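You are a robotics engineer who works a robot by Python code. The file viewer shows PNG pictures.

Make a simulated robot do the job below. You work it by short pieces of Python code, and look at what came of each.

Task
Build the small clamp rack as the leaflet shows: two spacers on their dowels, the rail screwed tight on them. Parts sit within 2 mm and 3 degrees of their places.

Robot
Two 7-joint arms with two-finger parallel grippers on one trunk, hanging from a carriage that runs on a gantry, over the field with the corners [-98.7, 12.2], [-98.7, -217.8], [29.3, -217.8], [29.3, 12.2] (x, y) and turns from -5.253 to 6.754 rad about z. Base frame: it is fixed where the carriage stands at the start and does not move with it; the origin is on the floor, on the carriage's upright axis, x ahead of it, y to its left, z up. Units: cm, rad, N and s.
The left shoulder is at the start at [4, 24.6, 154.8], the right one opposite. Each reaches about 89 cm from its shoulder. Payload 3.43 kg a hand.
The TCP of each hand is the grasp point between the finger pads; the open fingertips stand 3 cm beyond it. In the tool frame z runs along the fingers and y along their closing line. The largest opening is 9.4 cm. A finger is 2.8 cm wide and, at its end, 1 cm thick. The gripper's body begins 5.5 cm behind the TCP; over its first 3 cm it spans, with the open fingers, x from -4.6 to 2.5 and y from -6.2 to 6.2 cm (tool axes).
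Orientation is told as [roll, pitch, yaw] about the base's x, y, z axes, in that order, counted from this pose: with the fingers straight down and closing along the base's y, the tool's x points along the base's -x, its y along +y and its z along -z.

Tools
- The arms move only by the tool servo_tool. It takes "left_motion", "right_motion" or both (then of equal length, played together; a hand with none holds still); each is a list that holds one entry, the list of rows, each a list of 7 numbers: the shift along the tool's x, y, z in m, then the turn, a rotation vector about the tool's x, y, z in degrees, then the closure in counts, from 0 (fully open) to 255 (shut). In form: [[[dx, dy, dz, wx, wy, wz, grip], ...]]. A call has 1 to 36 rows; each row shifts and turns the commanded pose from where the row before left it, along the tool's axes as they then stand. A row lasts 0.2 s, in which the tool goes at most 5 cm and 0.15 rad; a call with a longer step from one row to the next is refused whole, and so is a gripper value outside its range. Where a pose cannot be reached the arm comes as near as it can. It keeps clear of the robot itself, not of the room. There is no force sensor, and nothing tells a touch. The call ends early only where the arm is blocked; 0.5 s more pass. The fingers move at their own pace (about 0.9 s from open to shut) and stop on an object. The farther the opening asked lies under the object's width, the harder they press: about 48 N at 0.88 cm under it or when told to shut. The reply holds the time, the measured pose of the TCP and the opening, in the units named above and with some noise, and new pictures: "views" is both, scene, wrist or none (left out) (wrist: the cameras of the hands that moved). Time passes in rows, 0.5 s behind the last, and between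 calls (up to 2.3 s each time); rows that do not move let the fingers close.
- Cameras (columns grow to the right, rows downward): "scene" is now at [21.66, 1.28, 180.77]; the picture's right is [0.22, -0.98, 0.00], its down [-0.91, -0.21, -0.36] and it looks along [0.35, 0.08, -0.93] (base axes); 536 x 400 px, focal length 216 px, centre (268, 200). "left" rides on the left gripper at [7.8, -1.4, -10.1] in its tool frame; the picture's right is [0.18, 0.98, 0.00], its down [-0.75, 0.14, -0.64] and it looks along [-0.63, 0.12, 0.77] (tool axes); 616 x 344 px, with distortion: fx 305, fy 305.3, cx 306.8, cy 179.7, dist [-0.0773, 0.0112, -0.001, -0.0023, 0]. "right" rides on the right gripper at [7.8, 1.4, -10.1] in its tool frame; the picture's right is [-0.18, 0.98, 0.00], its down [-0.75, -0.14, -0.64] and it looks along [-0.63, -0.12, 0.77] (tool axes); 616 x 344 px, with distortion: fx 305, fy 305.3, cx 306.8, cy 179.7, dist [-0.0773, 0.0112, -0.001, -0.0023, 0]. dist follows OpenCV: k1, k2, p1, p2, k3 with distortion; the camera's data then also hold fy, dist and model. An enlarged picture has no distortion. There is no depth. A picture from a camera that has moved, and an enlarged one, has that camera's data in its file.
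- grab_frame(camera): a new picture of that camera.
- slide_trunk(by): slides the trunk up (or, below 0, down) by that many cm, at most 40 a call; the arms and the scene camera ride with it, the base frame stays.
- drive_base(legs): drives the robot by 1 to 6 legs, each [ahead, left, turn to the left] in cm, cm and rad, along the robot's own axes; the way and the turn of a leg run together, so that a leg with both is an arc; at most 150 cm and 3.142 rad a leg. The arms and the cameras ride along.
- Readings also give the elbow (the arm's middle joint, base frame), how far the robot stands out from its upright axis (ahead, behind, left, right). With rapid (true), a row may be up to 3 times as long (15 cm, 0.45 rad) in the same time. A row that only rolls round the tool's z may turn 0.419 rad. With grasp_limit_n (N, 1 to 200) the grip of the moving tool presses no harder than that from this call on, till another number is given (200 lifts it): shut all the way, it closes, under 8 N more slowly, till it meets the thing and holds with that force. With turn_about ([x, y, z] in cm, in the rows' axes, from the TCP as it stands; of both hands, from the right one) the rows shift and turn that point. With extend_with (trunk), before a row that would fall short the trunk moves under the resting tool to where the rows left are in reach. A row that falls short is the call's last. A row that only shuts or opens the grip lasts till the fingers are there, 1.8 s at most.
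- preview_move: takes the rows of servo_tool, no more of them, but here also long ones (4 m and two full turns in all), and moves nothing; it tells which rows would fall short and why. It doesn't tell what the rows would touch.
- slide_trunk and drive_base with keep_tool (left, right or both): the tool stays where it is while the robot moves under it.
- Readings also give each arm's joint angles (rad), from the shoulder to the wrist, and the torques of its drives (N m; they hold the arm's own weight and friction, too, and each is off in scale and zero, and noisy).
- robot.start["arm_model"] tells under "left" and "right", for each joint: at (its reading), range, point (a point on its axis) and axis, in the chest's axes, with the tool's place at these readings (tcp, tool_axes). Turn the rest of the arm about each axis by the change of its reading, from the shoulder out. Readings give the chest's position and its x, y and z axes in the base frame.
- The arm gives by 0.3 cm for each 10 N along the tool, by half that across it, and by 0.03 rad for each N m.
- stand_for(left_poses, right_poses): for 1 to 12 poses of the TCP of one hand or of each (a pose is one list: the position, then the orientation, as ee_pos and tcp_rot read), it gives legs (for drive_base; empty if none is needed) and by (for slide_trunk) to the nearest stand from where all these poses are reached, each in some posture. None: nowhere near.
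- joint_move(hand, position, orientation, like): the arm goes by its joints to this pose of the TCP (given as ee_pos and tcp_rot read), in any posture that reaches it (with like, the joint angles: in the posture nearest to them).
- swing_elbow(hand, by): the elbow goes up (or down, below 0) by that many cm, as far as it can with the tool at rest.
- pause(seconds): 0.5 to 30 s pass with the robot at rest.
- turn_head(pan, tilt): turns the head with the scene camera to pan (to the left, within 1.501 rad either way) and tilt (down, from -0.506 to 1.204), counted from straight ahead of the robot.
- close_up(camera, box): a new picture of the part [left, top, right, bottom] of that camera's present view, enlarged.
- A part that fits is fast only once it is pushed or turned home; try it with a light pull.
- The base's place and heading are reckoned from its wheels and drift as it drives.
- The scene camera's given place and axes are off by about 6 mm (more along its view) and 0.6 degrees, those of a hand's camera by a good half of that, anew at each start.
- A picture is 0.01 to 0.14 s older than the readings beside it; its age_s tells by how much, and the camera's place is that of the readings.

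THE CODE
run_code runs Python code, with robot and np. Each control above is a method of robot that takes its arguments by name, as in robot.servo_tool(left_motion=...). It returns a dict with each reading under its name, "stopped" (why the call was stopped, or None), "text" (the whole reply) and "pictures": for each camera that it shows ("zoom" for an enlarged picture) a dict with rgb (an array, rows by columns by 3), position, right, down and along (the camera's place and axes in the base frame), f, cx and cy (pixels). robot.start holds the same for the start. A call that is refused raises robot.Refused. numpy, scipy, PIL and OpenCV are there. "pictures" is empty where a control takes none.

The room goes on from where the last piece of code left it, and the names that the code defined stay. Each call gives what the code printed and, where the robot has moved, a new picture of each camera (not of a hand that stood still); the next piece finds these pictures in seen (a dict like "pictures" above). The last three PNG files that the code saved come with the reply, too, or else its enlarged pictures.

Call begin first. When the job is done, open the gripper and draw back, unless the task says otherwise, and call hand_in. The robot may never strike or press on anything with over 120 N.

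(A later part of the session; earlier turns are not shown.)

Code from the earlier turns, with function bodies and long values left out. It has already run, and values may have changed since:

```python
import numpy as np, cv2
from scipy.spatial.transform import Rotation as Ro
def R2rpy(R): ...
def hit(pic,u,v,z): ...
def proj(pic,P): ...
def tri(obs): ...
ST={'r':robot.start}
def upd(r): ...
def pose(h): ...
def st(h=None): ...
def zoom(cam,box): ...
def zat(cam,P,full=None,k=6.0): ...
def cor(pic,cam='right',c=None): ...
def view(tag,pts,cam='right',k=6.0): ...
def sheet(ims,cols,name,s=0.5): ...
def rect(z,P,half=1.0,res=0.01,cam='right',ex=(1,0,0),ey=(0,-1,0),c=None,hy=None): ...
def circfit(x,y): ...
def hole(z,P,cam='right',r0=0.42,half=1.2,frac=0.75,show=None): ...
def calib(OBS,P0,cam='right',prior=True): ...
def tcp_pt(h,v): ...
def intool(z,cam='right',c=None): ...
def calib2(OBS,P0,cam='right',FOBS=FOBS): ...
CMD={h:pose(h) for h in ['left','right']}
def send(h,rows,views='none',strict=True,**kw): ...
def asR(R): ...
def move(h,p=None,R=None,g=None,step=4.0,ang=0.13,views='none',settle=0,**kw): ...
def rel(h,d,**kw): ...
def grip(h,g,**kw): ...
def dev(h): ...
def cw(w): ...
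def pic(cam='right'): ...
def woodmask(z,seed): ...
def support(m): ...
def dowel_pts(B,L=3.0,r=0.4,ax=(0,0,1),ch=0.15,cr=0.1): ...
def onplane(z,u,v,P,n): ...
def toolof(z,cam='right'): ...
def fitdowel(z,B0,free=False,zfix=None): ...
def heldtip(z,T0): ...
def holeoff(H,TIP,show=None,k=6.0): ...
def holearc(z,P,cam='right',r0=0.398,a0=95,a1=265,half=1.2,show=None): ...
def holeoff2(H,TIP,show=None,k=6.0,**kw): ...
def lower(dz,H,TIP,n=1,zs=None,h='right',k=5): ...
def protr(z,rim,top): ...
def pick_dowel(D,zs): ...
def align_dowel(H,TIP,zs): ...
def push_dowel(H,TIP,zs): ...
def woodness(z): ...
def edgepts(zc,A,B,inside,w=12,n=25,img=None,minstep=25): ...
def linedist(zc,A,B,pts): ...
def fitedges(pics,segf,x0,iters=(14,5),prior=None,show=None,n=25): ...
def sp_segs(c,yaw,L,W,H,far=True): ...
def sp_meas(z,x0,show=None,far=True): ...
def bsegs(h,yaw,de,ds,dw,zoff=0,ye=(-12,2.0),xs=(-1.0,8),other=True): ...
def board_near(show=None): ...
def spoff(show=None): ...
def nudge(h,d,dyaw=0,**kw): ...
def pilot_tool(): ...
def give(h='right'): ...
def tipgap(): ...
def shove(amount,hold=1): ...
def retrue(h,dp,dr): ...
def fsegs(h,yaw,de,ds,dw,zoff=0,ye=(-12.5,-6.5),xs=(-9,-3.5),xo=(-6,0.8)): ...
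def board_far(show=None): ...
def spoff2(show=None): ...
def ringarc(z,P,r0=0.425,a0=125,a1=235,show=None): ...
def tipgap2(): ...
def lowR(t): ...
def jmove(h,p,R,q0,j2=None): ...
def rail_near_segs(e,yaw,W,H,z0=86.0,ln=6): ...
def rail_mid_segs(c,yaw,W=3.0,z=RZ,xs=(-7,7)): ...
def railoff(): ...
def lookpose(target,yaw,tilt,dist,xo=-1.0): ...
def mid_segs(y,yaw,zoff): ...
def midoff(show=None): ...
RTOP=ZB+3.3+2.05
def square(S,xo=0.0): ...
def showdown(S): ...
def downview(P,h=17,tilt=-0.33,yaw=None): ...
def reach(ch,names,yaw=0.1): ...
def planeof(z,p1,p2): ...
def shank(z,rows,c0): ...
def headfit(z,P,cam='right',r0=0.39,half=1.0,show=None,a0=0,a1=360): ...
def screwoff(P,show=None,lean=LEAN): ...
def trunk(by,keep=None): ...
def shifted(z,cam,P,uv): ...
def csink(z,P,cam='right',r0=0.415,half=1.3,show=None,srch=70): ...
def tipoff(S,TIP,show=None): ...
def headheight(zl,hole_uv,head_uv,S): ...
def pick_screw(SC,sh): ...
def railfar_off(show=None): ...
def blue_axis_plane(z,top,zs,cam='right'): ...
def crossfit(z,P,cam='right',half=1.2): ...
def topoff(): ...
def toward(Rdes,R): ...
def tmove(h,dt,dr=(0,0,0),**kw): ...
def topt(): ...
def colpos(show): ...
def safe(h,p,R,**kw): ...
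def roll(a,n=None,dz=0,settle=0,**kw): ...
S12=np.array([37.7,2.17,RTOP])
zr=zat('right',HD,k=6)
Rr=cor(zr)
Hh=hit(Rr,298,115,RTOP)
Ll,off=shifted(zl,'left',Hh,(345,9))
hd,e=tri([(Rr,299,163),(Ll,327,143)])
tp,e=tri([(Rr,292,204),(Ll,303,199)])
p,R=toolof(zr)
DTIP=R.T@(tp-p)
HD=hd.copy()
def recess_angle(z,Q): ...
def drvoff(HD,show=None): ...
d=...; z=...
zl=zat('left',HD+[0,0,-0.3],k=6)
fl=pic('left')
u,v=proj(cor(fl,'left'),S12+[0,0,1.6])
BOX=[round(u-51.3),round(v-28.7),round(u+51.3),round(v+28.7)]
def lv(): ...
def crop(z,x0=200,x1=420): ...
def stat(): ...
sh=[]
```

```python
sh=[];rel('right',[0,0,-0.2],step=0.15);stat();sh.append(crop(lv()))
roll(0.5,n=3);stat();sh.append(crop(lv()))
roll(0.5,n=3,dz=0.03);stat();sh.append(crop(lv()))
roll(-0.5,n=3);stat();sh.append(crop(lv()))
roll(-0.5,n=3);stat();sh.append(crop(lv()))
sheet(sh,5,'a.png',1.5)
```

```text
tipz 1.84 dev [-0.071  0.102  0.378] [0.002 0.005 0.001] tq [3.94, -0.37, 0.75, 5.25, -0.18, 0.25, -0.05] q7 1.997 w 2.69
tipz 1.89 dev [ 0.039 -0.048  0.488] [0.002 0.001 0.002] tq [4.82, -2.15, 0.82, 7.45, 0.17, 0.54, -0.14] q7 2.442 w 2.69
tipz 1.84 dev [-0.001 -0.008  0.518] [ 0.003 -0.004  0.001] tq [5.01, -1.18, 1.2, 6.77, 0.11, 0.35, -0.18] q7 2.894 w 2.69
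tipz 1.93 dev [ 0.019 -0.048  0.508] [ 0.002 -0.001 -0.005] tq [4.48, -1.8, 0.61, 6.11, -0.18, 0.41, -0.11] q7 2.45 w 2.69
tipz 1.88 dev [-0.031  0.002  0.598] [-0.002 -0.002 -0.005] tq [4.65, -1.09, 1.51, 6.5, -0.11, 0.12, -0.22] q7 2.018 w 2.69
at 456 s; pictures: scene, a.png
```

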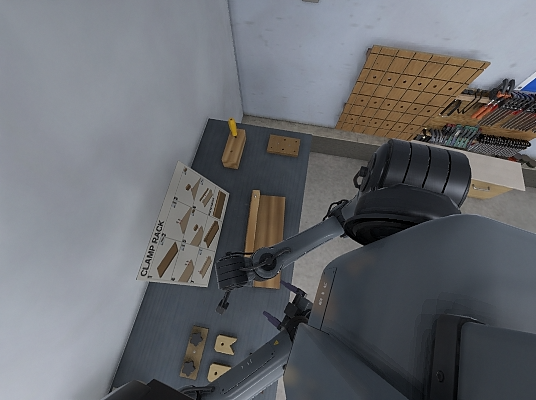

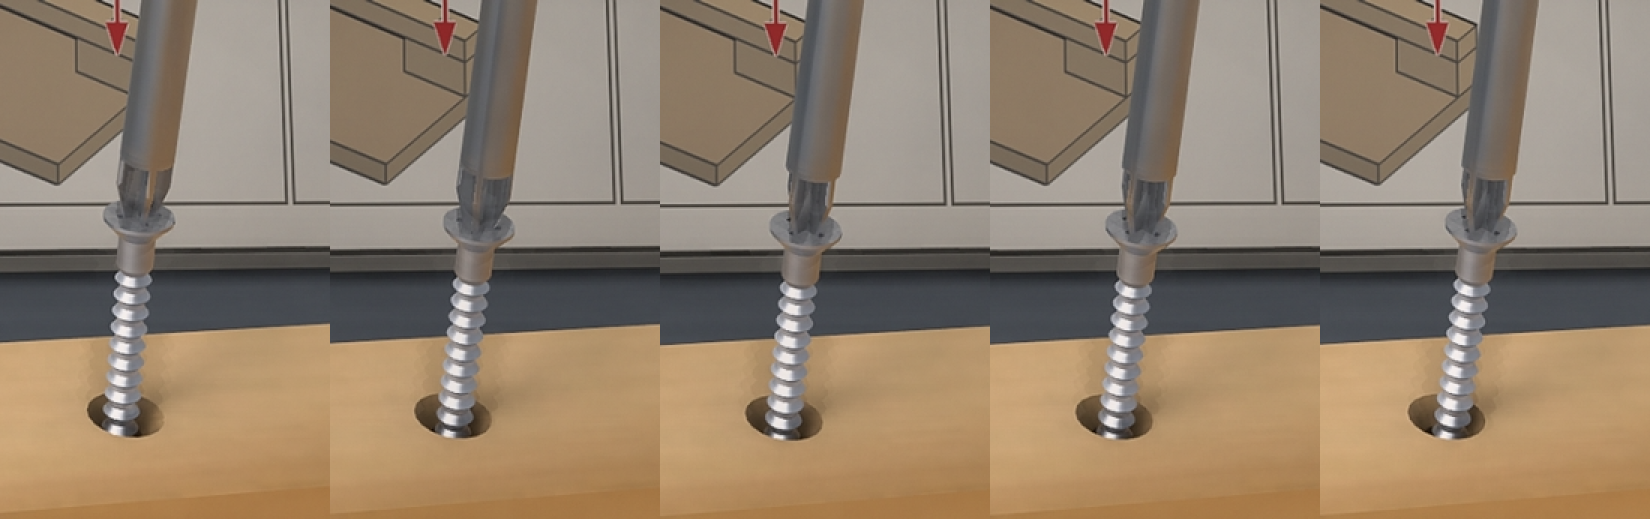

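```python
def curyaw(): return R2rpy(CMD['right'][1])[2]
LOG=[]
def state():
    p,R=toolof(pic());r=ST['r'];pr,Rr_=pose('right');z=0.5*((p+R@DTIP)[2]+(pr+Rr_@DTIP)[2]);pc,Rc=CMD['right'];g=z-(pc+Rc@DTIP)[2]
    lat=0.5*((p+R@DTIP)+(pr+Rr_@DTIP))-(pc+Rc@DTIP);ye=Ro.from_matrix(Rr_@Rc.T).as_rotvec()[2]
    return z-RTOP,g,lat[:2],ye
def stroke(y_hi,y_lo,feed,back_step=0.4,fwd_step=0.3):
    a=curyaw()-y_hi
    if abs(a)>0.02: roll(a,n=int(np.ceil(abs(a)/back_step)))
    roll(y_hi-y_lo,n=int(np.ceil((y_hi-y_lo)/fwd_step)),dz=feed)
    h,g,lat,ye=state();r=ST['r'];LOG.append((h,g,ye))
    print('tip %.2f give %.2f lat %s yawerr %.3f tq7 %.2f tq4 %.1f w %.2f q %s'%(h,g,lat,ye,r['right_joint torques'][6],r['right_joint torques'][3],r['right_grip_width'],np.round(r['right_joint angles'],2)));return h,g
sh=[];g=0.55
for i in range(5):
    h,g=stroke(1.2,-0.9,np.clip(0.065+0.5*(0.55-g),0,0.2));sh.append(crop(lv()))
sheet(sh,5,'a.png',1.5)
```

```text
tip 1.80 give 0.46 lat [0.108 0.053] yawerr 0.001 tq7 -0.14 tq4 5.6 w 2.69 q [-0.02  0.31 -0.99  2.11  0.51 -1.88  2.8 ]
tip 1.74 give 0.52 lat [0.063 0.014] yawerr 0.000 tq7 0.00 tq4 6.8 w 2.69 q [-0.03  0.31 -0.98  2.11  0.49 -1.87  2.81]
tip 1.59 give 0.44 lat [ 0.097 -0.022] yawerr 0.003 tq7 -0.04 tq4 7.2 w 2.69 q [-0.03  0.31 -0.97  2.11  0.48 -1.87  2.81]
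tip 1.65 give 0.63 lat [0.121 0.001] yawerr 0.006 tq7 0.04 tq4 7.3 w 2.69 q [-0.03  0.31 -0.98  2.1   0.51 -1.87  2.79]
tip 1.53 give 0.53 lat [ 0.199 -0.027] yawerr 0.001 tq7 0.00 tq4 7.4 w 2.69 q [-0.03  0.31 -0.98  2.1   0.52 -1.87  2.79]
at 475 s; pictures: scene, right, a.png
```

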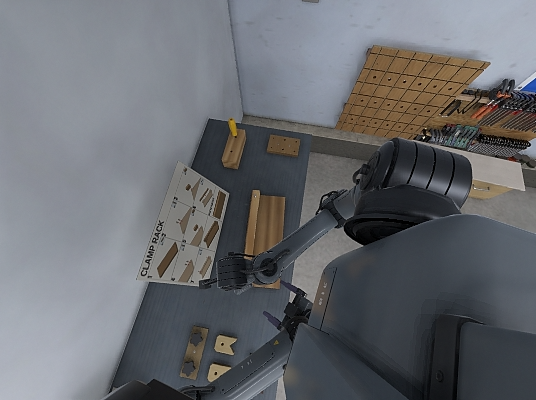

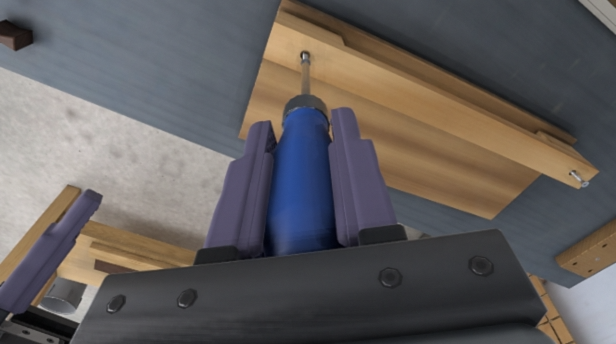

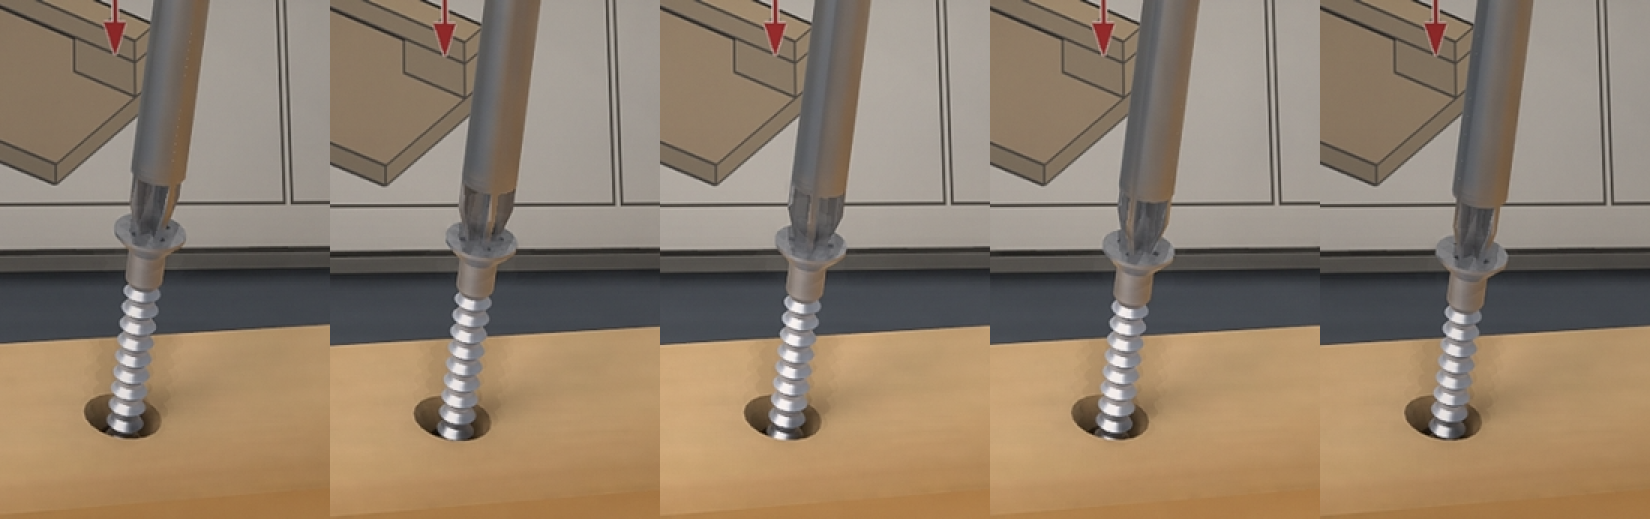

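```python
sh=[]
for i in range(20):
    h,g=stroke(1.2,-0.9,np.clip(0.065+0.5*(0.7-g),0,0.2))
    if i%4==3: sh.append(crop(lv()))
    if h<0.3 or g>1.1: break
    if i>4 and LOG[-5][0]-h<0.08: print('no progress');break
sh.append(crop(lv()));sheet(sh,6,'a.png',1.2)
```

```text
tip 1.39 give 0.53 lat [ 0.173 -0.014] yawerr 0.005 tq7 0.06 tq4 7.1 w 2.69 q [-0.03  0.31 -0.98  2.11  0.53 -1.86  2.78]
tip 1.37 give 0.66 lat [0.102 0.018] yawerr 0.004 tq7 0.01 tq4 5.7 w 2.69 q [-0.03  0.31 -0.99  2.1   0.52 -1.87  2.79]
tip 1.24 give 0.62 lat [0.111 0.02 ] yawerr 0.000 tq7 0.00 tq4 6.4 w 2.69 q [-0.03  0.3  -0.98  2.09  0.51 -1.87  2.79]
tip 1.30 give 0.79 lat [0.111 0.043] yawerr 0.007 tq7 -0.04 tq4 5.3 w 2.69 q [-0.03  0.3  -0.98  2.09  0.52 -1.86  2.78]
tip 1.12 give 0.62 lat [ 0.118 -0.009] yawerr 0.003 tq7 0.17 tq4 6.0 w 2.69 q [-0.03  0.31 -0.99  2.09  0.53 -1.86  2.77]
tip 1.05 give 0.66 lat [ 0.093 -0.006] yawerr 0.004 tq7 0.04 tq4 5.7 w 2.69 q [-0.03  0.31 -0.98  2.09  0.52 -1.86  2.77]
tip 0.99 give 0.68 lat [ 0.16  -0.007] yawerr 0.006 tq7 0.00 tq4 4.8 w 2.69 q [-0.03  0.3  -0.98  2.09  0.53 -1.86  2.77]
tip 0.83 give 0.60 lat [0.108 0.015] yawerr -0.002 tq7 0.13 tq4 5.3 w 2.69 q [-0.03  0.31 -0.99  2.09  0.54 -1.85  2.78]
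tip 0.74 give 0.63 lat [ 0.141 -0.046] yawerr 0.008 tq7 0.20 tq4 6.8 w 2.69 q [-0.03  0.31 -0.99  2.09  0.53 -1.85  2.77]
tip 0.69 give 0.68 lat [0.048 0.053] yawerr 0.003 tq7 -0.10 tq4 7.8 w 2.69 q [-0.04  0.31 -0.98  2.09  0.5  -1.84  2.79]
tip 0.60 give 0.66 lat [0.148 0.046] yawerr 0.007 tq7 0.08 tq4 6.5 w 2.69 q [-0.03  0.31 -0.99  2.08  0.52 -1.84  2.78]
tip 0.46 give 0.61 lat [0.128 0.096] yawerr 0.001 tq7 0.18 tq4 6.2 w 2.67 q [-0.03  0.3  -0.98  2.07  0.53 -1.85  2.77]
tip 0.41 give 0.67 lat [0.102 0.018] yawerr 0.006 tq7 0.05 tq4 6.3 w 2.67 q [-0.03  0.31 -0.99  2.07  0.54 -1.84  2.77]
tip 0.39 give 0.73 lat [ 0.158 -0.044] yawerr 0.004 tq7 0.19 tq4 5.7 w 2.67 q [-0.03  0.31 -0.99  2.07  0.56 -1.84  2.74]
tip 0.24 give 0.63 lat [ 0.171 -0.023] yawerr 0.008 tq7 0.18 tq4 6.4 w 2.67 q [-0.04  0.31 -0.98  2.07  0.55 -1.84  2.75]
at 530 s; pictures: scene, right, a.png
```

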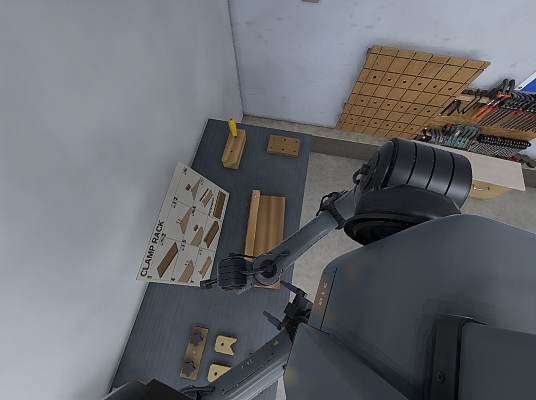

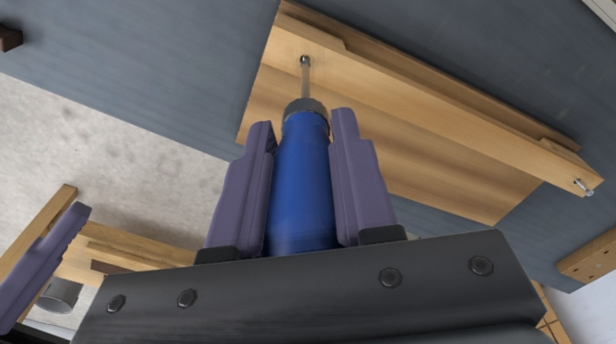

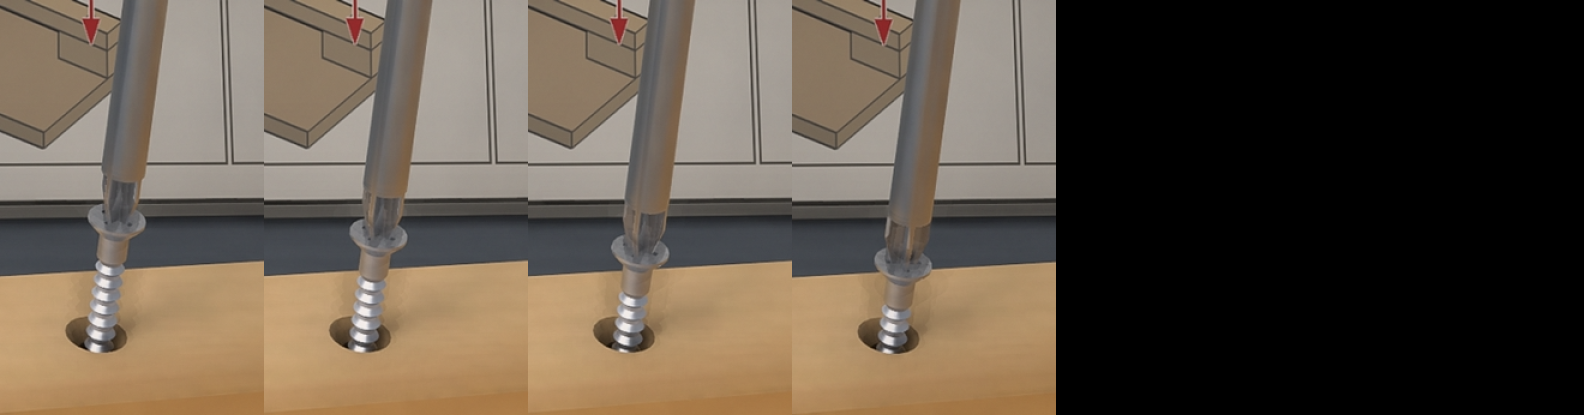

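```python
roll(curyaw()-0.0);rel('right',[0,0,0.7],step=0.4);rel('right',[0,0,1.2],step=0.6,settle=1);stat()
zl=lv();zr=zat('right',S12+[0,0,1.2],k=6);sheet([zl['rgb'],zr['rgb']],2,'a.png',1)
```

```text
tipz 1.91 dev [-0.011 -0.088  0.398] [-0.005  0.003 -0.011] tq [6.79, -4.23, 1.39, 10.86, 0.07, 0.16, -0.11] q7 1.991 w 2.67
at 532 s; pictures: scene, right, a.png
```

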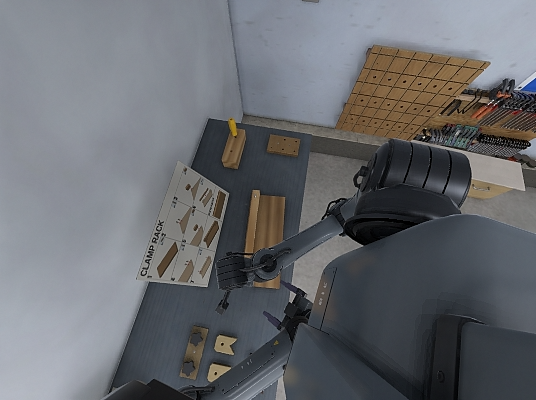

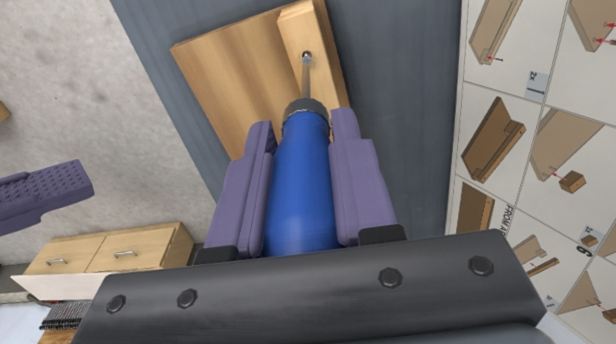

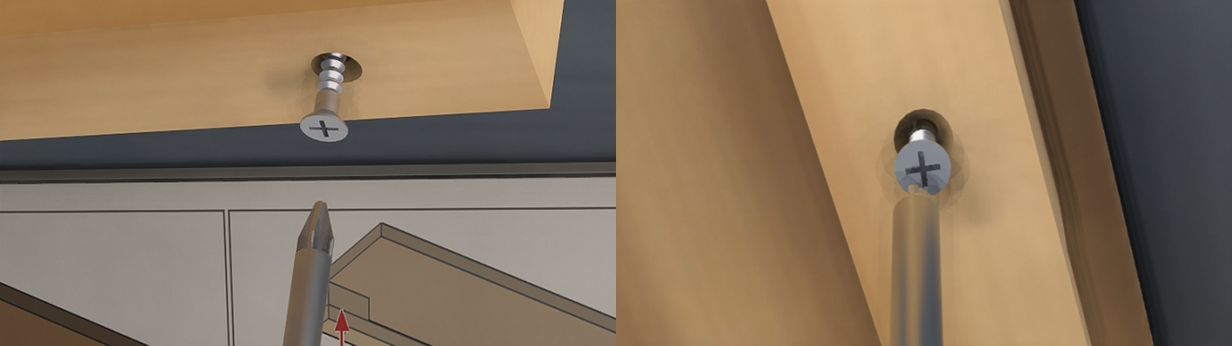

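```python
Rr=cor(zr);Hh=hit(Rr,307,138,RTOP);Ll,off=shifted(zl,'left',Hh,(337,68))
hd,e=tri([(Rr,307,169),(Ll,324,128)]);print('head',hd,e,hd-Hh);HD1=hd.copy()
tp,e=tri([(Rr,300,190),(Ll,321,203)]);p,R=toolof(zr);DTIP=R.T@(tp-p);print('tip',tp,e,DTIP,tp-hd)
Q=headfit(zr,hd)[0];BL=recess_angle(zr,Q)-R2rpy(R)[2];print('blade angle in hand',BL)
S34=np.array([71.1,5.47,RTOP]);HD2=S34+[-0.09,0.09,2.2]
safe('right',[45,1,111],[0,0,-0.2],step=2);safe('right',[58,2,111],[0,0,-0.6],step=3);safe('right',HD2+[0,0,DTIP[2]+1.6],[0,0,-0.6],step=3,settle=1);st('right')
print([l for l in ST['r']['text'].split('\n') if 'allow' in l])
sh=[];d,z=drvoff(HD2,sh);sheet([z['rgb'],zat('left',HD2,k=6)['rgb']]+sh,2,'a.png',1)
```

```text
head [37.676  2.175 94.198] [0.006357265990603711, 0.0063572659905898445] [ 0.079 -0.018  1.038]
tip [37.516  2.113 95.502] [0.009099664240570668, 0.00909966424057966] [-0.061  0.027 13.959] [-0.16  -0.062  1.303]
blade angle in hand -0.03939294894675613
right [71.02, 5.33, 111.19] [0.001, -0.001, -0.603] w 2.67 q [-0.164, 0.195, 0.119, 2.033, 0.602, -1.95, 1.332] tq [9.21, 6.55, 2.91, 10.24, 0.07, 0.21, -0.02] el [59.11, -26.66, 121.62]
t 536.8 base [27.68, -22.7, 1.381] chest [27.83, -22.24, 154.71]
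["right joints allow a turn about the tool's z of: [1.745, -1.222]"]
head [70.869  5.707 95.36 ] r 0.388 e 0.002 68 off [-0.335  0.308 -1.758] recess 0.236 yaw -0.606 cam-cmd [ 0.087 -0.174  0.158]
at 537 s; pictures: scene, right, a.png
```

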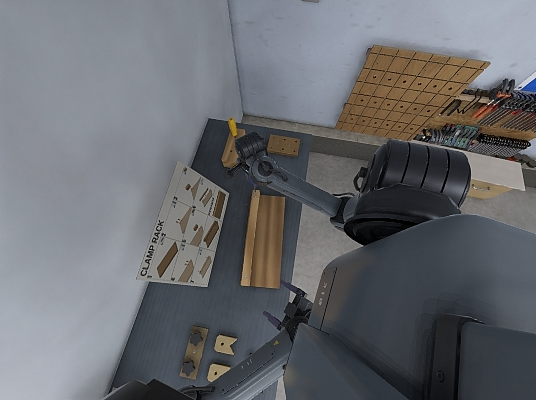

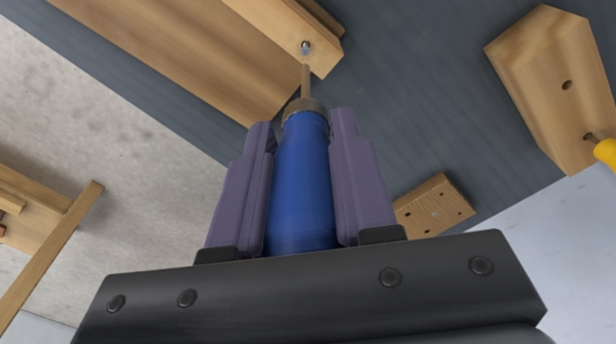

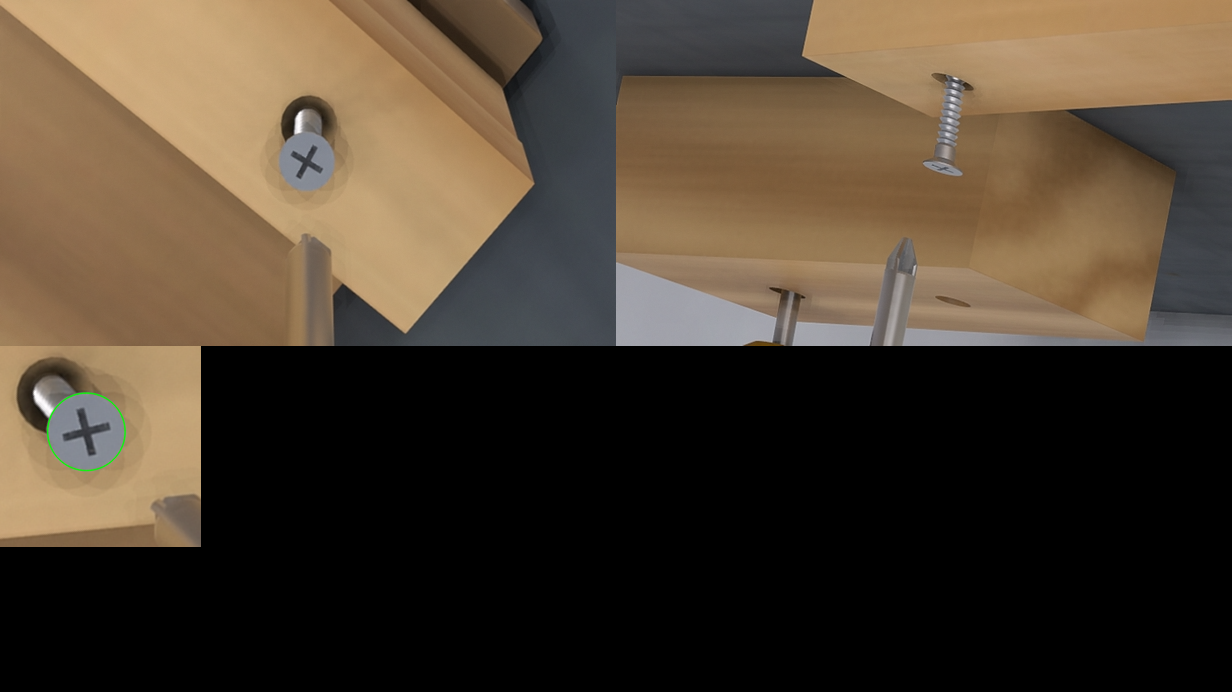

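```python
def headfit_any(z,P,show=None):
    return headfit(z,P,show=show)
move('right',CMD['right'][0]+[0.7*d[0],0.7*d[1],-0.7],[0,0,-1.29],settle=1,ang=0.13);d,z=drvoff(HD2)
rel('right',[0.7*d[0],0.7*d[1],d[2]+0.55],settle=1);d,z=drvoff(HD2)
for i in range(6):
    if np.hypot(*d[:2])<0.06: break
    rel('right',[0.55*d[0],0.55*d[1],-0.02],settle=1);d,z=drvoff(HD2)
fl=pic('left');u,v=proj(cor(fl,'left'),S34+[0,0,1.6]);BOX1=BOX;BOX=BOX2=[round(u-51.3),round(v-28.7),round(u+51.3),round(v+28.7)]
zl=lv();sheet([zl['rgb'],z['rgb']],2,'a.png',1.5);st('right')
```

```text
head [70.904  5.444 95.36 ] r 0.389 e 0.003 69 off [ 0.064  0.143 -1.217] recess 0.233 yaw -1.295 cam-cmd [ 0.015 -0.396  0.317]
head [70.958  5.543 95.36 ] r 0.387 e 0.002 57 off [-0.037  0.026 -0.386] recess 0.246 yaw -1.296 cam-cmd [ 0.109 -0.283  0.153]
right [70.98, 5.62, 109.76] [0.002, -0.001, -1.293] w 2.67 q [-0.154, 0.253, 0.03, 1.979, 0.792, -1.93, 1.925] tq [10.34, 7.35, 3.37, 10.83, -0.04, 0.25, -0.18] el [60.96, -26.83, 121.75]
t 539.1 base [27.68, -22.7, 1.381] chest [27.83, -22.24, 154.71]
at 539 s; pictures: scene, right, a.png
```

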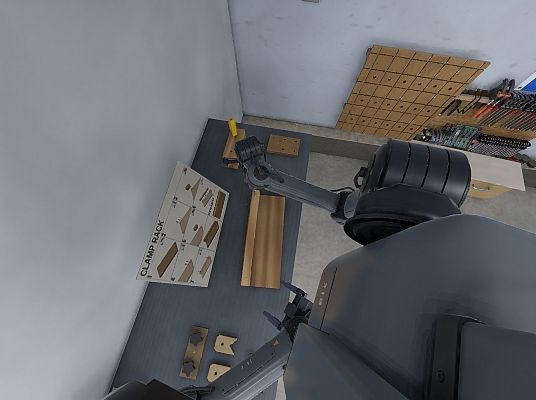

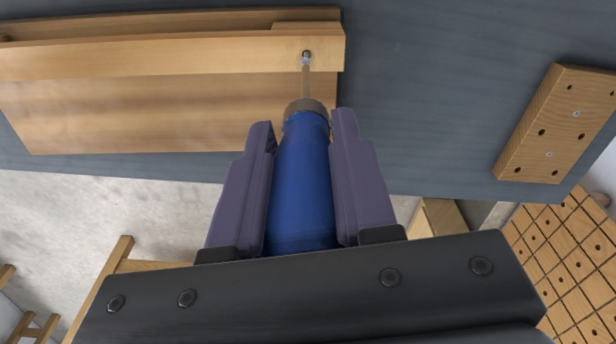

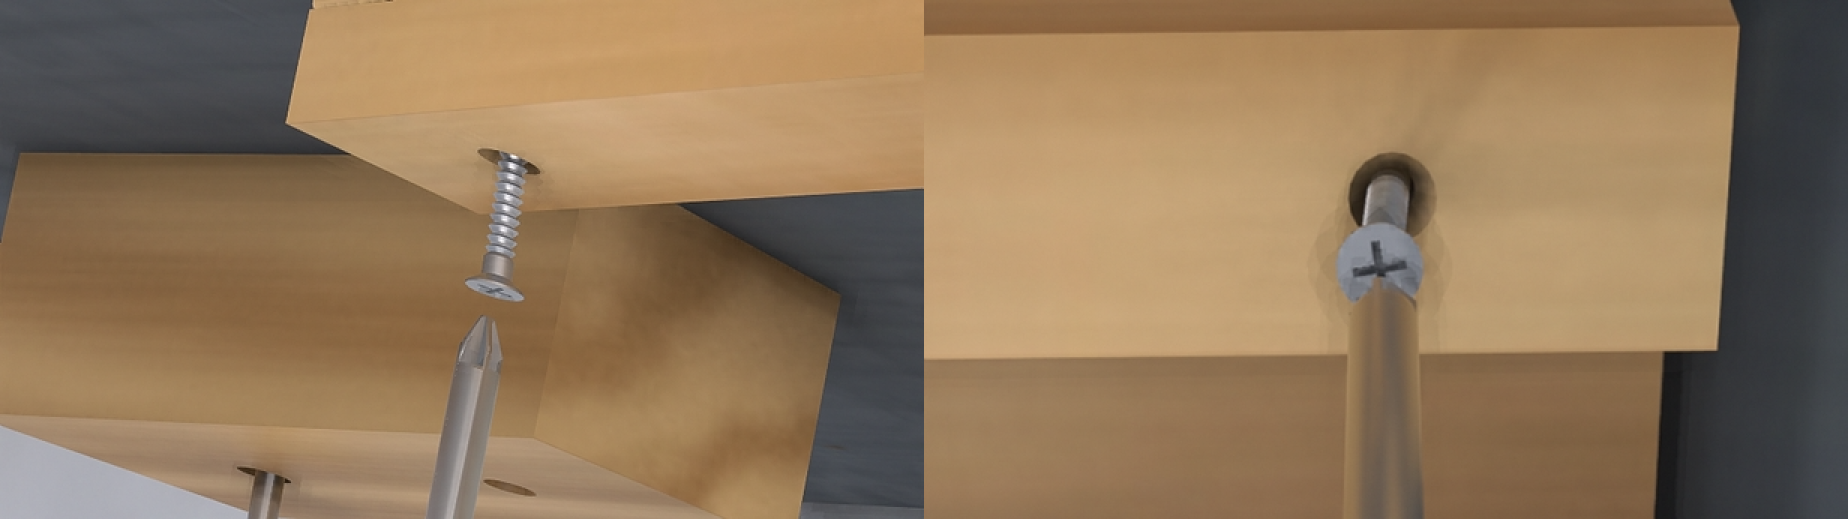

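```python
def crop(z,x0=230,x1=410,y0=60,y1=300): return z['rgb'][y0:y1,x0:x1][::-1,::-1]
sh=[]
rel('right',[-0.02,0.03,-0.25],step=0.15);d,z=drvoff(HD2);sh.append(crop(lv()))
for dz in (0.22,0.2,0.2,0.2):
    rel('right',[0,0,-dz],step=0.15);stat();sh.append(crop(lv()))
sheet(sh,5,'a.png',2)
```

```text
head [70.864  5.55  95.36 ] r 0.390 e 0.003 51 off [ 0.068 -0.007 -0.304] recess 0.156 yaw -1.293 cam-cmd [-0.082 -0.261  0.321]
tipz 2.20 dev [-0.05  -0.315  0.198] [ 0.002 -0.002 -0.003] tq [10.08, 6.15, 3.26, 10.63, 0.09, 0.23, -0.09] q7 1.92 w 2.67
tipz 1.88 dev [ 0.04  -0.265  0.148] [ 0.002 -0.003 -0.003] tq [10.13, 7.51, 2.75, 10.03, 0.0, -0.24, -0.12] q7 1.915 w 2.67
tipz 1.90 dev [ 0.08  -0.355  0.238] [ 0.002 -0.003 -0.003] tq [9.89, 6.94, 3.25, 10.07, -0.05, 0.04, -0.06] q7 1.913 w 2.67
tipz 1.87 dev [ 0.06  -0.335  0.418] [ 0.002 -0.003 -0.003] tq [6.12, 5.49, 2.3, 7.11, 0.02, 0.12, -0.17] q7 1.913 w 2.67
at 543 s; pictures: scene, right, a.png
```

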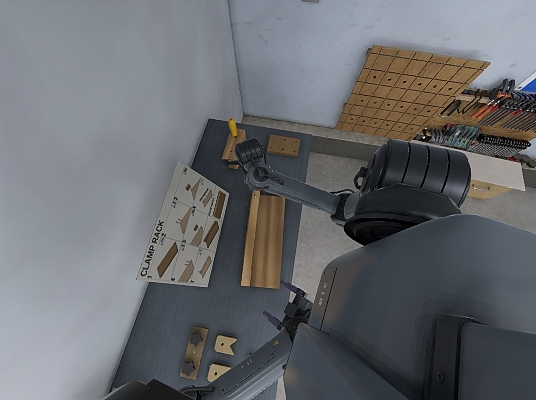

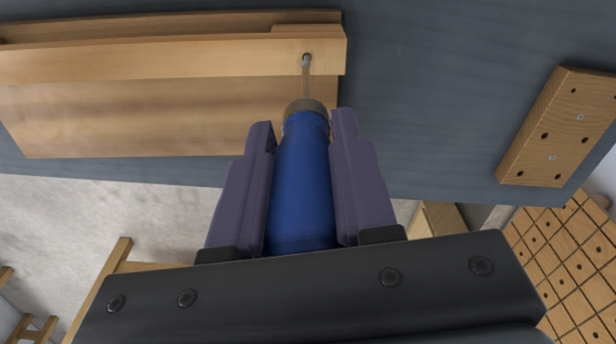

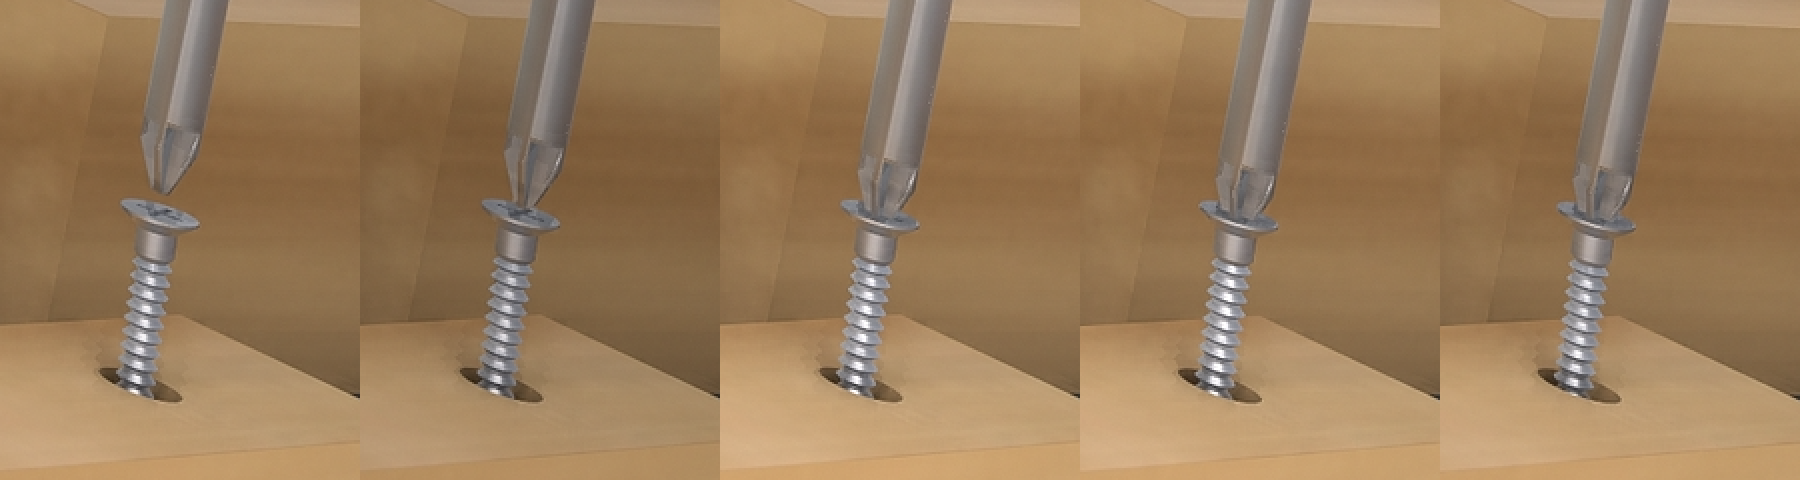

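```python
rel('right',[0.08,-0.08,-0.25],step=0.15);stat();LOG=[];sh=[crop(lv())]
roll(0.8,n=3,dz=0.03);stat();g=0.7
for i in range(8):
    h,g=stroke(0.0,-2.1,np.clip(0.065+0.5*(0.75-g),0,0.2))
    if i%2==1: sh.append(crop(lv()))
    if g>1.2: break
sheet(sh,5,'a.png',2)
```

```text
tipz 1.69 dev [-0.11  -0.165  0.678] [ 0.003  0.001 -0.004] tq [5.23, 5.13, 1.5, 4.87, 0.07, 0.51, -0.09] q7 1.906 w 2.67
tipz 1.74 dev [ 0.17  -0.205  0.698] [-0.005 -0.001 -0.001] tq [6.95, 4.74, 1.71, 5.57, 0.2, 0.05, -0.06] q7 2.604 w 2.67
tip 1.66 give 0.67 lat [ 0.308 -0.316] yawerr -0.004 tq7 -0.04 tq4 6.1 w 2.67 q [-0.13  0.34 -0.07  1.93  1.03 -1.95  2.61]
tip 1.67 give 0.78 lat [ 0.193 -0.245] yawerr 0.002 tq7 0.01 tq4 5.0 w 2.67 q [-0.13  0.34 -0.07  1.93  1.03 -1.95  2.6 ]
tip 1.52 give 0.68 lat [ 0.246 -0.368] yawerr -0.001 tq7 -0.19 tq4 5.6 w 2.67 q [-0.13  0.34 -0.07  1.93  1.03 -1.94  2.61]
tip 1.54 give 0.80 lat [ 0.261 -0.279] yawerr -0.003 tq7 0.01 tq4 5.7 w 2.67 q [-0.13  0.34 -0.08  1.93  1.03 -1.95  2.61]
tip 1.53 give 0.83 lat [ 0.244 -0.295] yawerr 0.002 tq7 0.12 tq4 6.5 w 2.67 q [-0.13  0.34 -0.08  1.93  1.04 -1.94  2.6 ]
tip 1.47 give 0.79 lat [ 0.176 -0.31 ] yawerr 0.002 tq7 0.01 tq4 7.4 w 2.67 q [-0.13  0.34 -0.08  1.92  1.04 -1.94  2.59]
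tip 1.33 give 0.70 lat [ 0.262 -0.297] yawerr -0.000 tq7 0.00 tq4 8.2 w 2.67 q [-0.13  0.34 -0.08  1.92  1.04 -1.94  2.6 ]
tip 1.22 give 0.68 lat [ 0.258 -0.31 ] yawerr 0.004 tq7 0.00 tq4 6.1 w 2.67 q [-0.13  0.33 -0.07  1.92  1.04 -1.94  2.58]
at 574 s; pictures: scene, right, a.png
```

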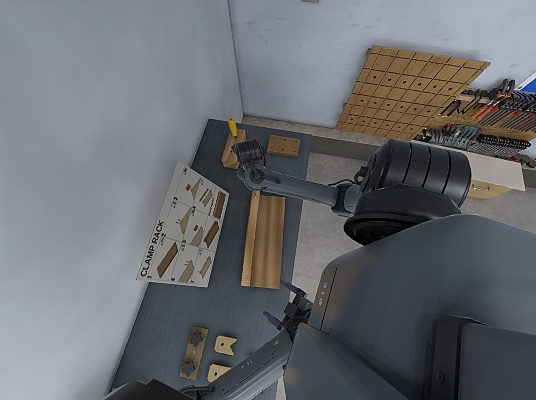

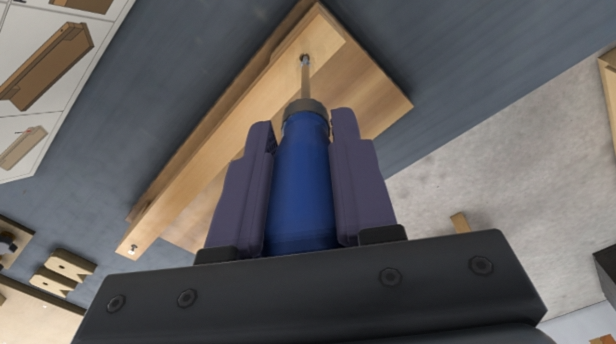

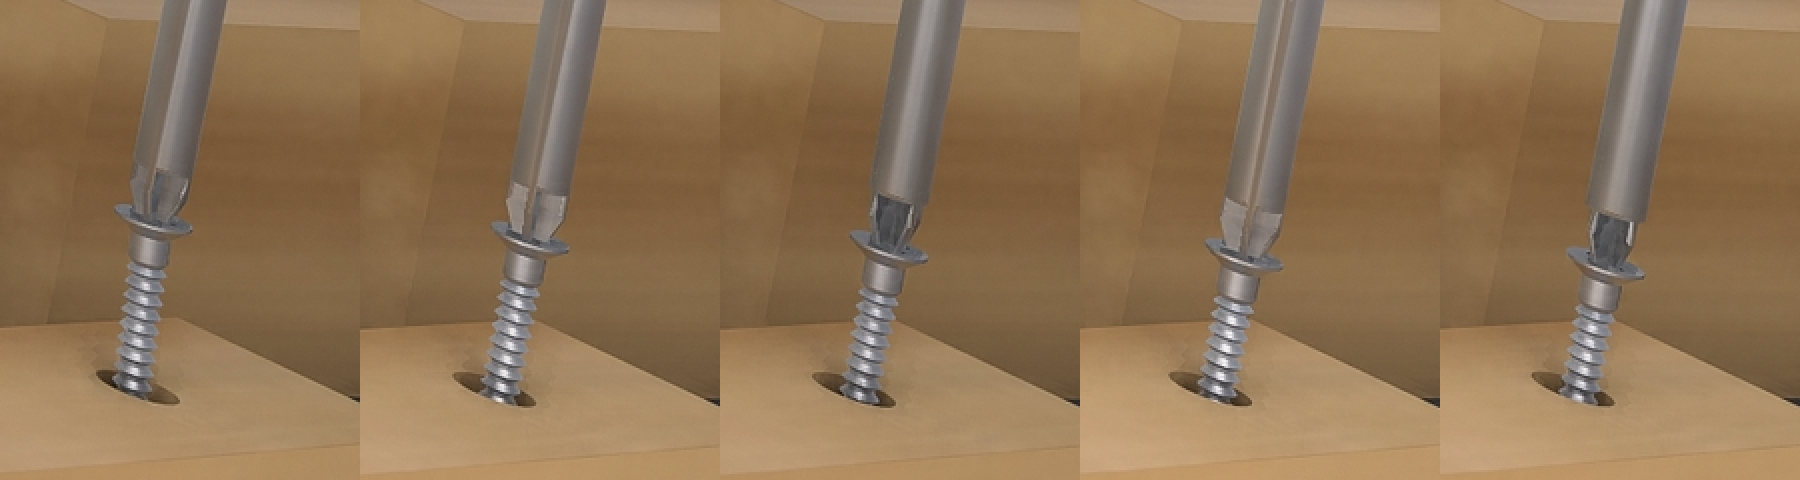

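```python
rel('right',[-0.11,0.06,0]);sh=[]
for i in range(20):
    h,g=stroke(0.0,-2.1,np.clip(0.06+0.5*(0.85-g),0,0.2))
    if i%4==3: sh.append(crop(lv()))
    if h<0.05 or g>1.3: break
    if LOG[-6][0]-h<0.08: print('no progress');break
sh.append(crop(lv()));sheet(sh,6,'a.png',1.6)
```

```text
tip 1.19 give 0.80 lat [ 0.351 -0.379] yawerr 0.002 tq7 0.06 tq4 4.5 w 2.67 q [-0.13  0.34 -0.08  1.92  1.05 -1.94  2.59]
tip 1.11 give 0.80 lat [ 0.36  -0.341] yawerr -0.000 tq7 0.09 tq4 5.1 w 2.67 q [-0.13  0.34 -0.09  1.92  1.05 -1.93  2.6 ]
tip 1.07 give 0.85 lat [ 0.381 -0.333] yawerr -0.003 tq7 0.06 tq4 5.0 w 2.67 q [-0.12  0.34 -0.09  1.91  1.05 -1.94  2.59]
tip 0.99 give 0.83 lat [ 0.293 -0.365] yawerr 0.002 tq7 0.16 tq4 6.8 w 2.67 q [-0.12  0.34 -0.09  1.91  1.06 -1.93  2.58]
tip 0.92 give 0.83 lat [ 0.408 -0.288] yawerr 0.001 tq7 0.06 tq4 6.2 w 2.67 q [-0.13  0.34 -0.1   1.91  1.06 -1.93  2.59]
tip 0.70 give 0.68 lat [ 0.358 -0.325] yawerr 0.001 tq7 0.10 tq4 6.3 w 2.67 q [-0.13  0.34 -0.09  1.9   1.09 -1.93  2.56]
tip 0.67 give 0.79 lat [ 0.488 -0.259] yawerr -0.002 tq7 0.04 tq4 5.5 w 2.66 q [-0.12  0.34 -0.1   1.9   1.09 -1.93  2.57]
tip 0.60 give 0.81 lat [ 0.39  -0.316] yawerr -0.001 tq7 -0.02 tq4 5.4 w 2.66 q [-0.12  0.34 -0.1   1.9   1.09 -1.92  2.57]
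tip 0.56 give 0.85 lat [ 0.366 -0.274] yawerr 0.001 tq7 0.22 tq4 4.2 w 2.66 q [-0.13  0.33 -0.09  1.9   1.09 -1.92  2.55]
tip 0.41 give 0.76 lat [ 0.388 -0.267] yawerr -0.002 tq7 0.13 tq4 5.3 w 2.66 q [-0.12  0.34 -0.1   1.89  1.09 -1.92  2.56]
tip 0.38 give 0.83 lat [ 0.403 -0.254] yawerr 0.002 tq7 0.08 tq4 5.5 w 2.66 q [-0.12  0.35 -0.12  1.88  1.13 -1.92  2.54]
tip 0.19 give 0.71 lat [ 0.384 -0.244] yawerr 0.001 tq7 0.20 tq4 4.7 w 2.66 q [-0.12  0.34 -0.11  1.88  1.12 -1.92  2.54]
tip 0.17 give 0.82 lat [ 0.465 -0.293] yawerr -0.006 tq7 -0.06 tq4 3.9 w 2.66 q [-0.12  0.34 -0.11  1.88  1.12 -1.92  2.54]
tip 0.24 give 0.96 lat [ 0.303 -0.338] yawerr 0.001 tq7 0.14 tq4 4.5 w 2.66 q [-0.12  0.33 -0.1   1.88  1.12 -1.91  2.53]
tip 0.09 give 0.82 lat [ 0.299 -0.29 ] yawerr 0.001 tq7 0.27 tq4 5.3 w 2.66 q [-0.11  0.35 -0.12  1.87  1.15 -1.92  2.52]
tip 0.02 give 0.82 lat [ 0.321 -0.258] yawerr -0.001 tq7 0.25 tq4 5.3 w 2.66 q [-0.12  0.34 -0.11  1.87  1.14 -1.92  2.52]
at 634 s; pictures: scene, right, a.png
```

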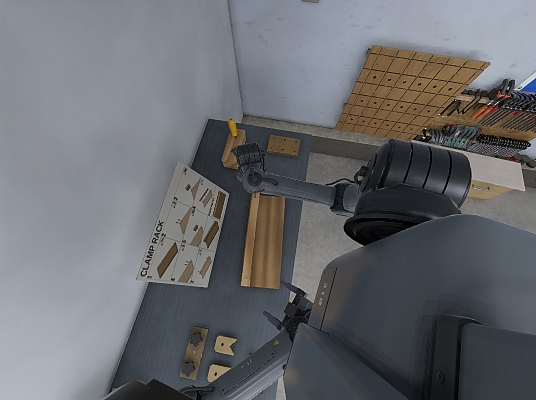

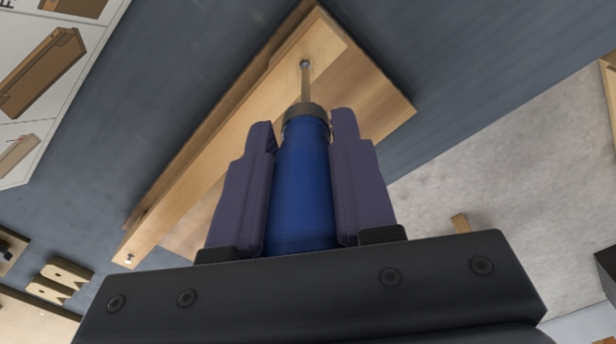

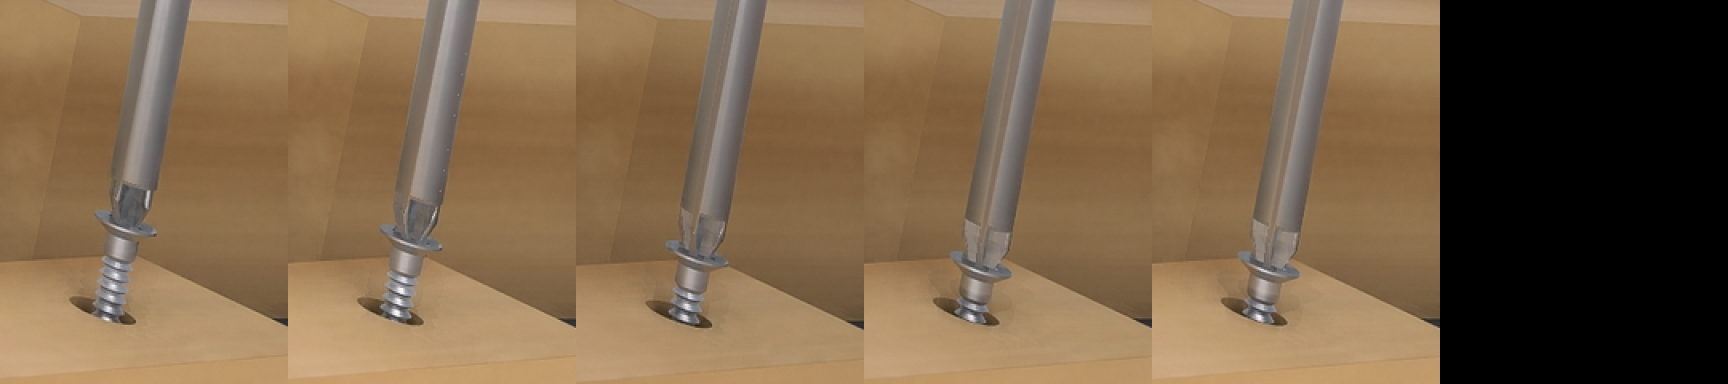

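```python
sh=[]
for i in range(8):
    h,g=stroke(0.0,-2.1,np.clip(0.06+0.5*(0.9-g),0,0.2))
    if i%2==1: sh.append(crop(lv(),250,410,70,200))
    if g>1.3 or LOG[-1][2]>0.012 or ST['r']['right_joint torques'][6]>0.45: break
sh.append(crop(lv(),250,410,70,200));sheet(sh,5,'a.png',2.2)
```

```text
tip -0.11 give 0.80 lat [ 0.39  -0.382] yawerr 0.002 tq7 0.18 tq4 3.5 w 2.66 q [-0.12  0.34 -0.11  1.87  1.14 -1.92  2.52]
tip -0.08 give 0.93 lat [ 0.314 -0.384] yawerr 0.001 tq7 0.18 tq4 5.2 w 2.66 q [-0.11  0.34 -0.12  1.87  1.13 -1.92  2.53]
tip -0.11 give 0.95 lat [ 0.317 -0.381] yawerr -0.001 tq7 0.19 tq4 5.3 w 2.66 q [-0.11  0.35 -0.13  1.86  1.17 -1.92  2.51]
tip -0.23 give 0.87 lat [ 0.401 -0.43 ] yawerr 0.003 tq7 0.20 tq4 4.9 w 2.66 q [-0.12  0.34 -0.12  1.87  1.16 -1.91  2.5 ]
tip -0.29 give 0.89 lat [ 0.451 -0.407] yawerr 0.002 tq7 0.22 tq4 4.5 w 2.66 q [-0.11  0.33 -0.11  1.86  1.16 -1.91  2.5 ]
tip -0.35 give 0.89 lat [ 0.386 -0.368] yawerr 0.003 tq7 0.22 tq4 5.4 w 2.66 q [-0.11  0.33 -0.11  1.86  1.15 -1.91  2.5 ]
tip -0.41 give 0.90 lat [ 0.338 -0.401] yawerr 0.000 tq7 0.18 tq4 3.5 w 2.66 q [-0.11  0.33 -0.11  1.86  1.14 -1.91  2.51]
tip -0.45 give 0.91 lat [ 0.404 -0.351] yawerr 0.002 tq7 0.28 tq4 3.4 w 2.66 q [-0.11  0.33 -0.12  1.86  1.14 -1.9   2.51]
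at 665 s; pictures: scene, right, a.png
```

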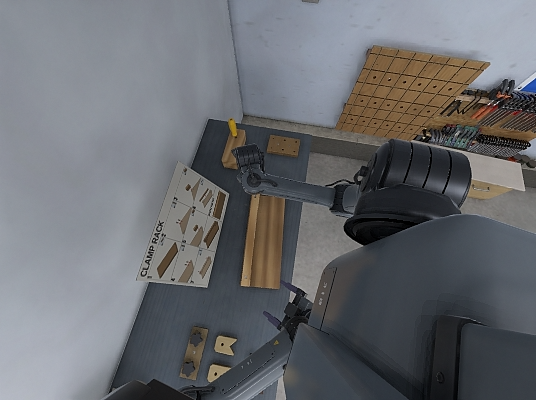

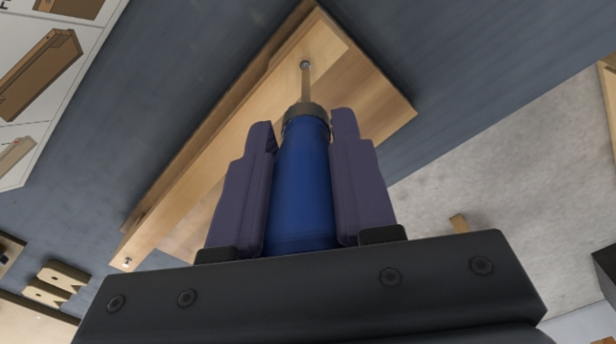

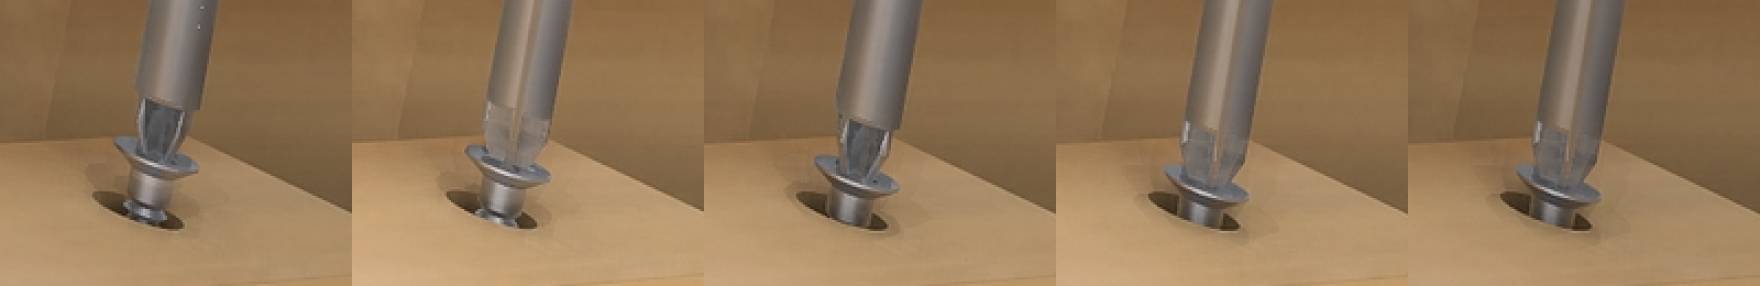

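```python
def tq7(n=3):
    v=[ST['r']['right_joint torques'][6]]
    for i in range(n-1): v.append(upd(robot.pause(seconds=0.5))['right_joint torques'][6])
    return float(np.mean(v))
def finestroke(y_hi,y_lo,feed,lim,nst=5,sh=None,cr=None):
    a=curyaw()-y_hi
    if abs(a)>0.02: roll(a,n=int(np.ceil(abs(a)/0.4)))
    t0=tq7(2);out=[]
    for k in range(nst):
        roll((y_hi-y_lo)/nst,n=2,dz=feed/nst);t=tq7(2);h,g,lat,ye=state();out.append('%.2f/%.3f'%(t,ye))
        if t>lim: break
    print('tip %.2f give %.2f lat %s back %.2f | '%(h,g,lat,t0),' '.join(out),'w',ST['r']['right_grip_width'],'yaw %.2f'%curyaw())
    if sh is not None: sh.append(cr())
    return h,g,t
cr2=lambda:crop(lv(),260,400,75,175)
sh=[]
for i in range(3): h,g=stroke(0.0,-2.1,np.clip(0.06+0.5*(0.95-g),0,0.2))
sh.append(cr2())
for i in range(4):
    h,g,t=finestroke(0.0,-2.1,np.clip(0.06+0.5*(1.0-g),0,0.2),0.55,sh=sh,cr=cr2)
    if t>0.55: break
sheet(sh,5,'a.png',2.5)
```

```text
tip -0.48 give 0.96 lat [ 0.38  -0.375] yawerr 0.003 tq7 0.34 tq4 4.1 w 2.66 q [-0.11  0.32 -0.1   1.86  1.14 -1.9   2.49]
tip -0.57 give 0.93 lat [ 0.4  -0.27] yawerr 0.002 tq7 0.38 tq4 3.0 w 2.66 q [-0.11  0.32 -0.1   1.85  1.15 -1.9   2.5 ]
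tip -0.66 give 0.91 lat [ 0.361 -0.241] yawerr 0.002 tq7 0.36 tq4 3.8 w 2.66 q [-0.11  0.32 -0.1   1.85  1.15 -1.9   2.5 ]
tip -0.65 give 1.02 lat [ 0.373 -0.322] back -0.12 |  0.18/-0.008 0.23/-0.003 0.23/0.000 0.29/-0.007 0.23/-0.005 w 2.69 yaw -2.10
tip -0.85 give 0.88 lat [ 0.241 -0.328] back -0.12 |  0.21/-0.010 0.16/-0.010 0.22/0.002 0.36/0.000 0.32/-0.002 w 2.66 yaw -2.10
tip -0.79 give 1.06 lat [ 0.327 -0.329] back -0.02 |  0.16/-0.006 0.32/-0.009 0.30/-0.004 0.24/0.000 0.25/-0.004 w 2.66 yaw -2.10
tip -0.94 give 0.93 lat [ 0.306 -0.216] back -0.19 |  0.26/-0.003 0.34/-0.002 0.25/-0.002 0.30/0.001 0.27/0.000 w 2.66 yaw -2.10
at 711 s; pictures: scene, right, a.png
```

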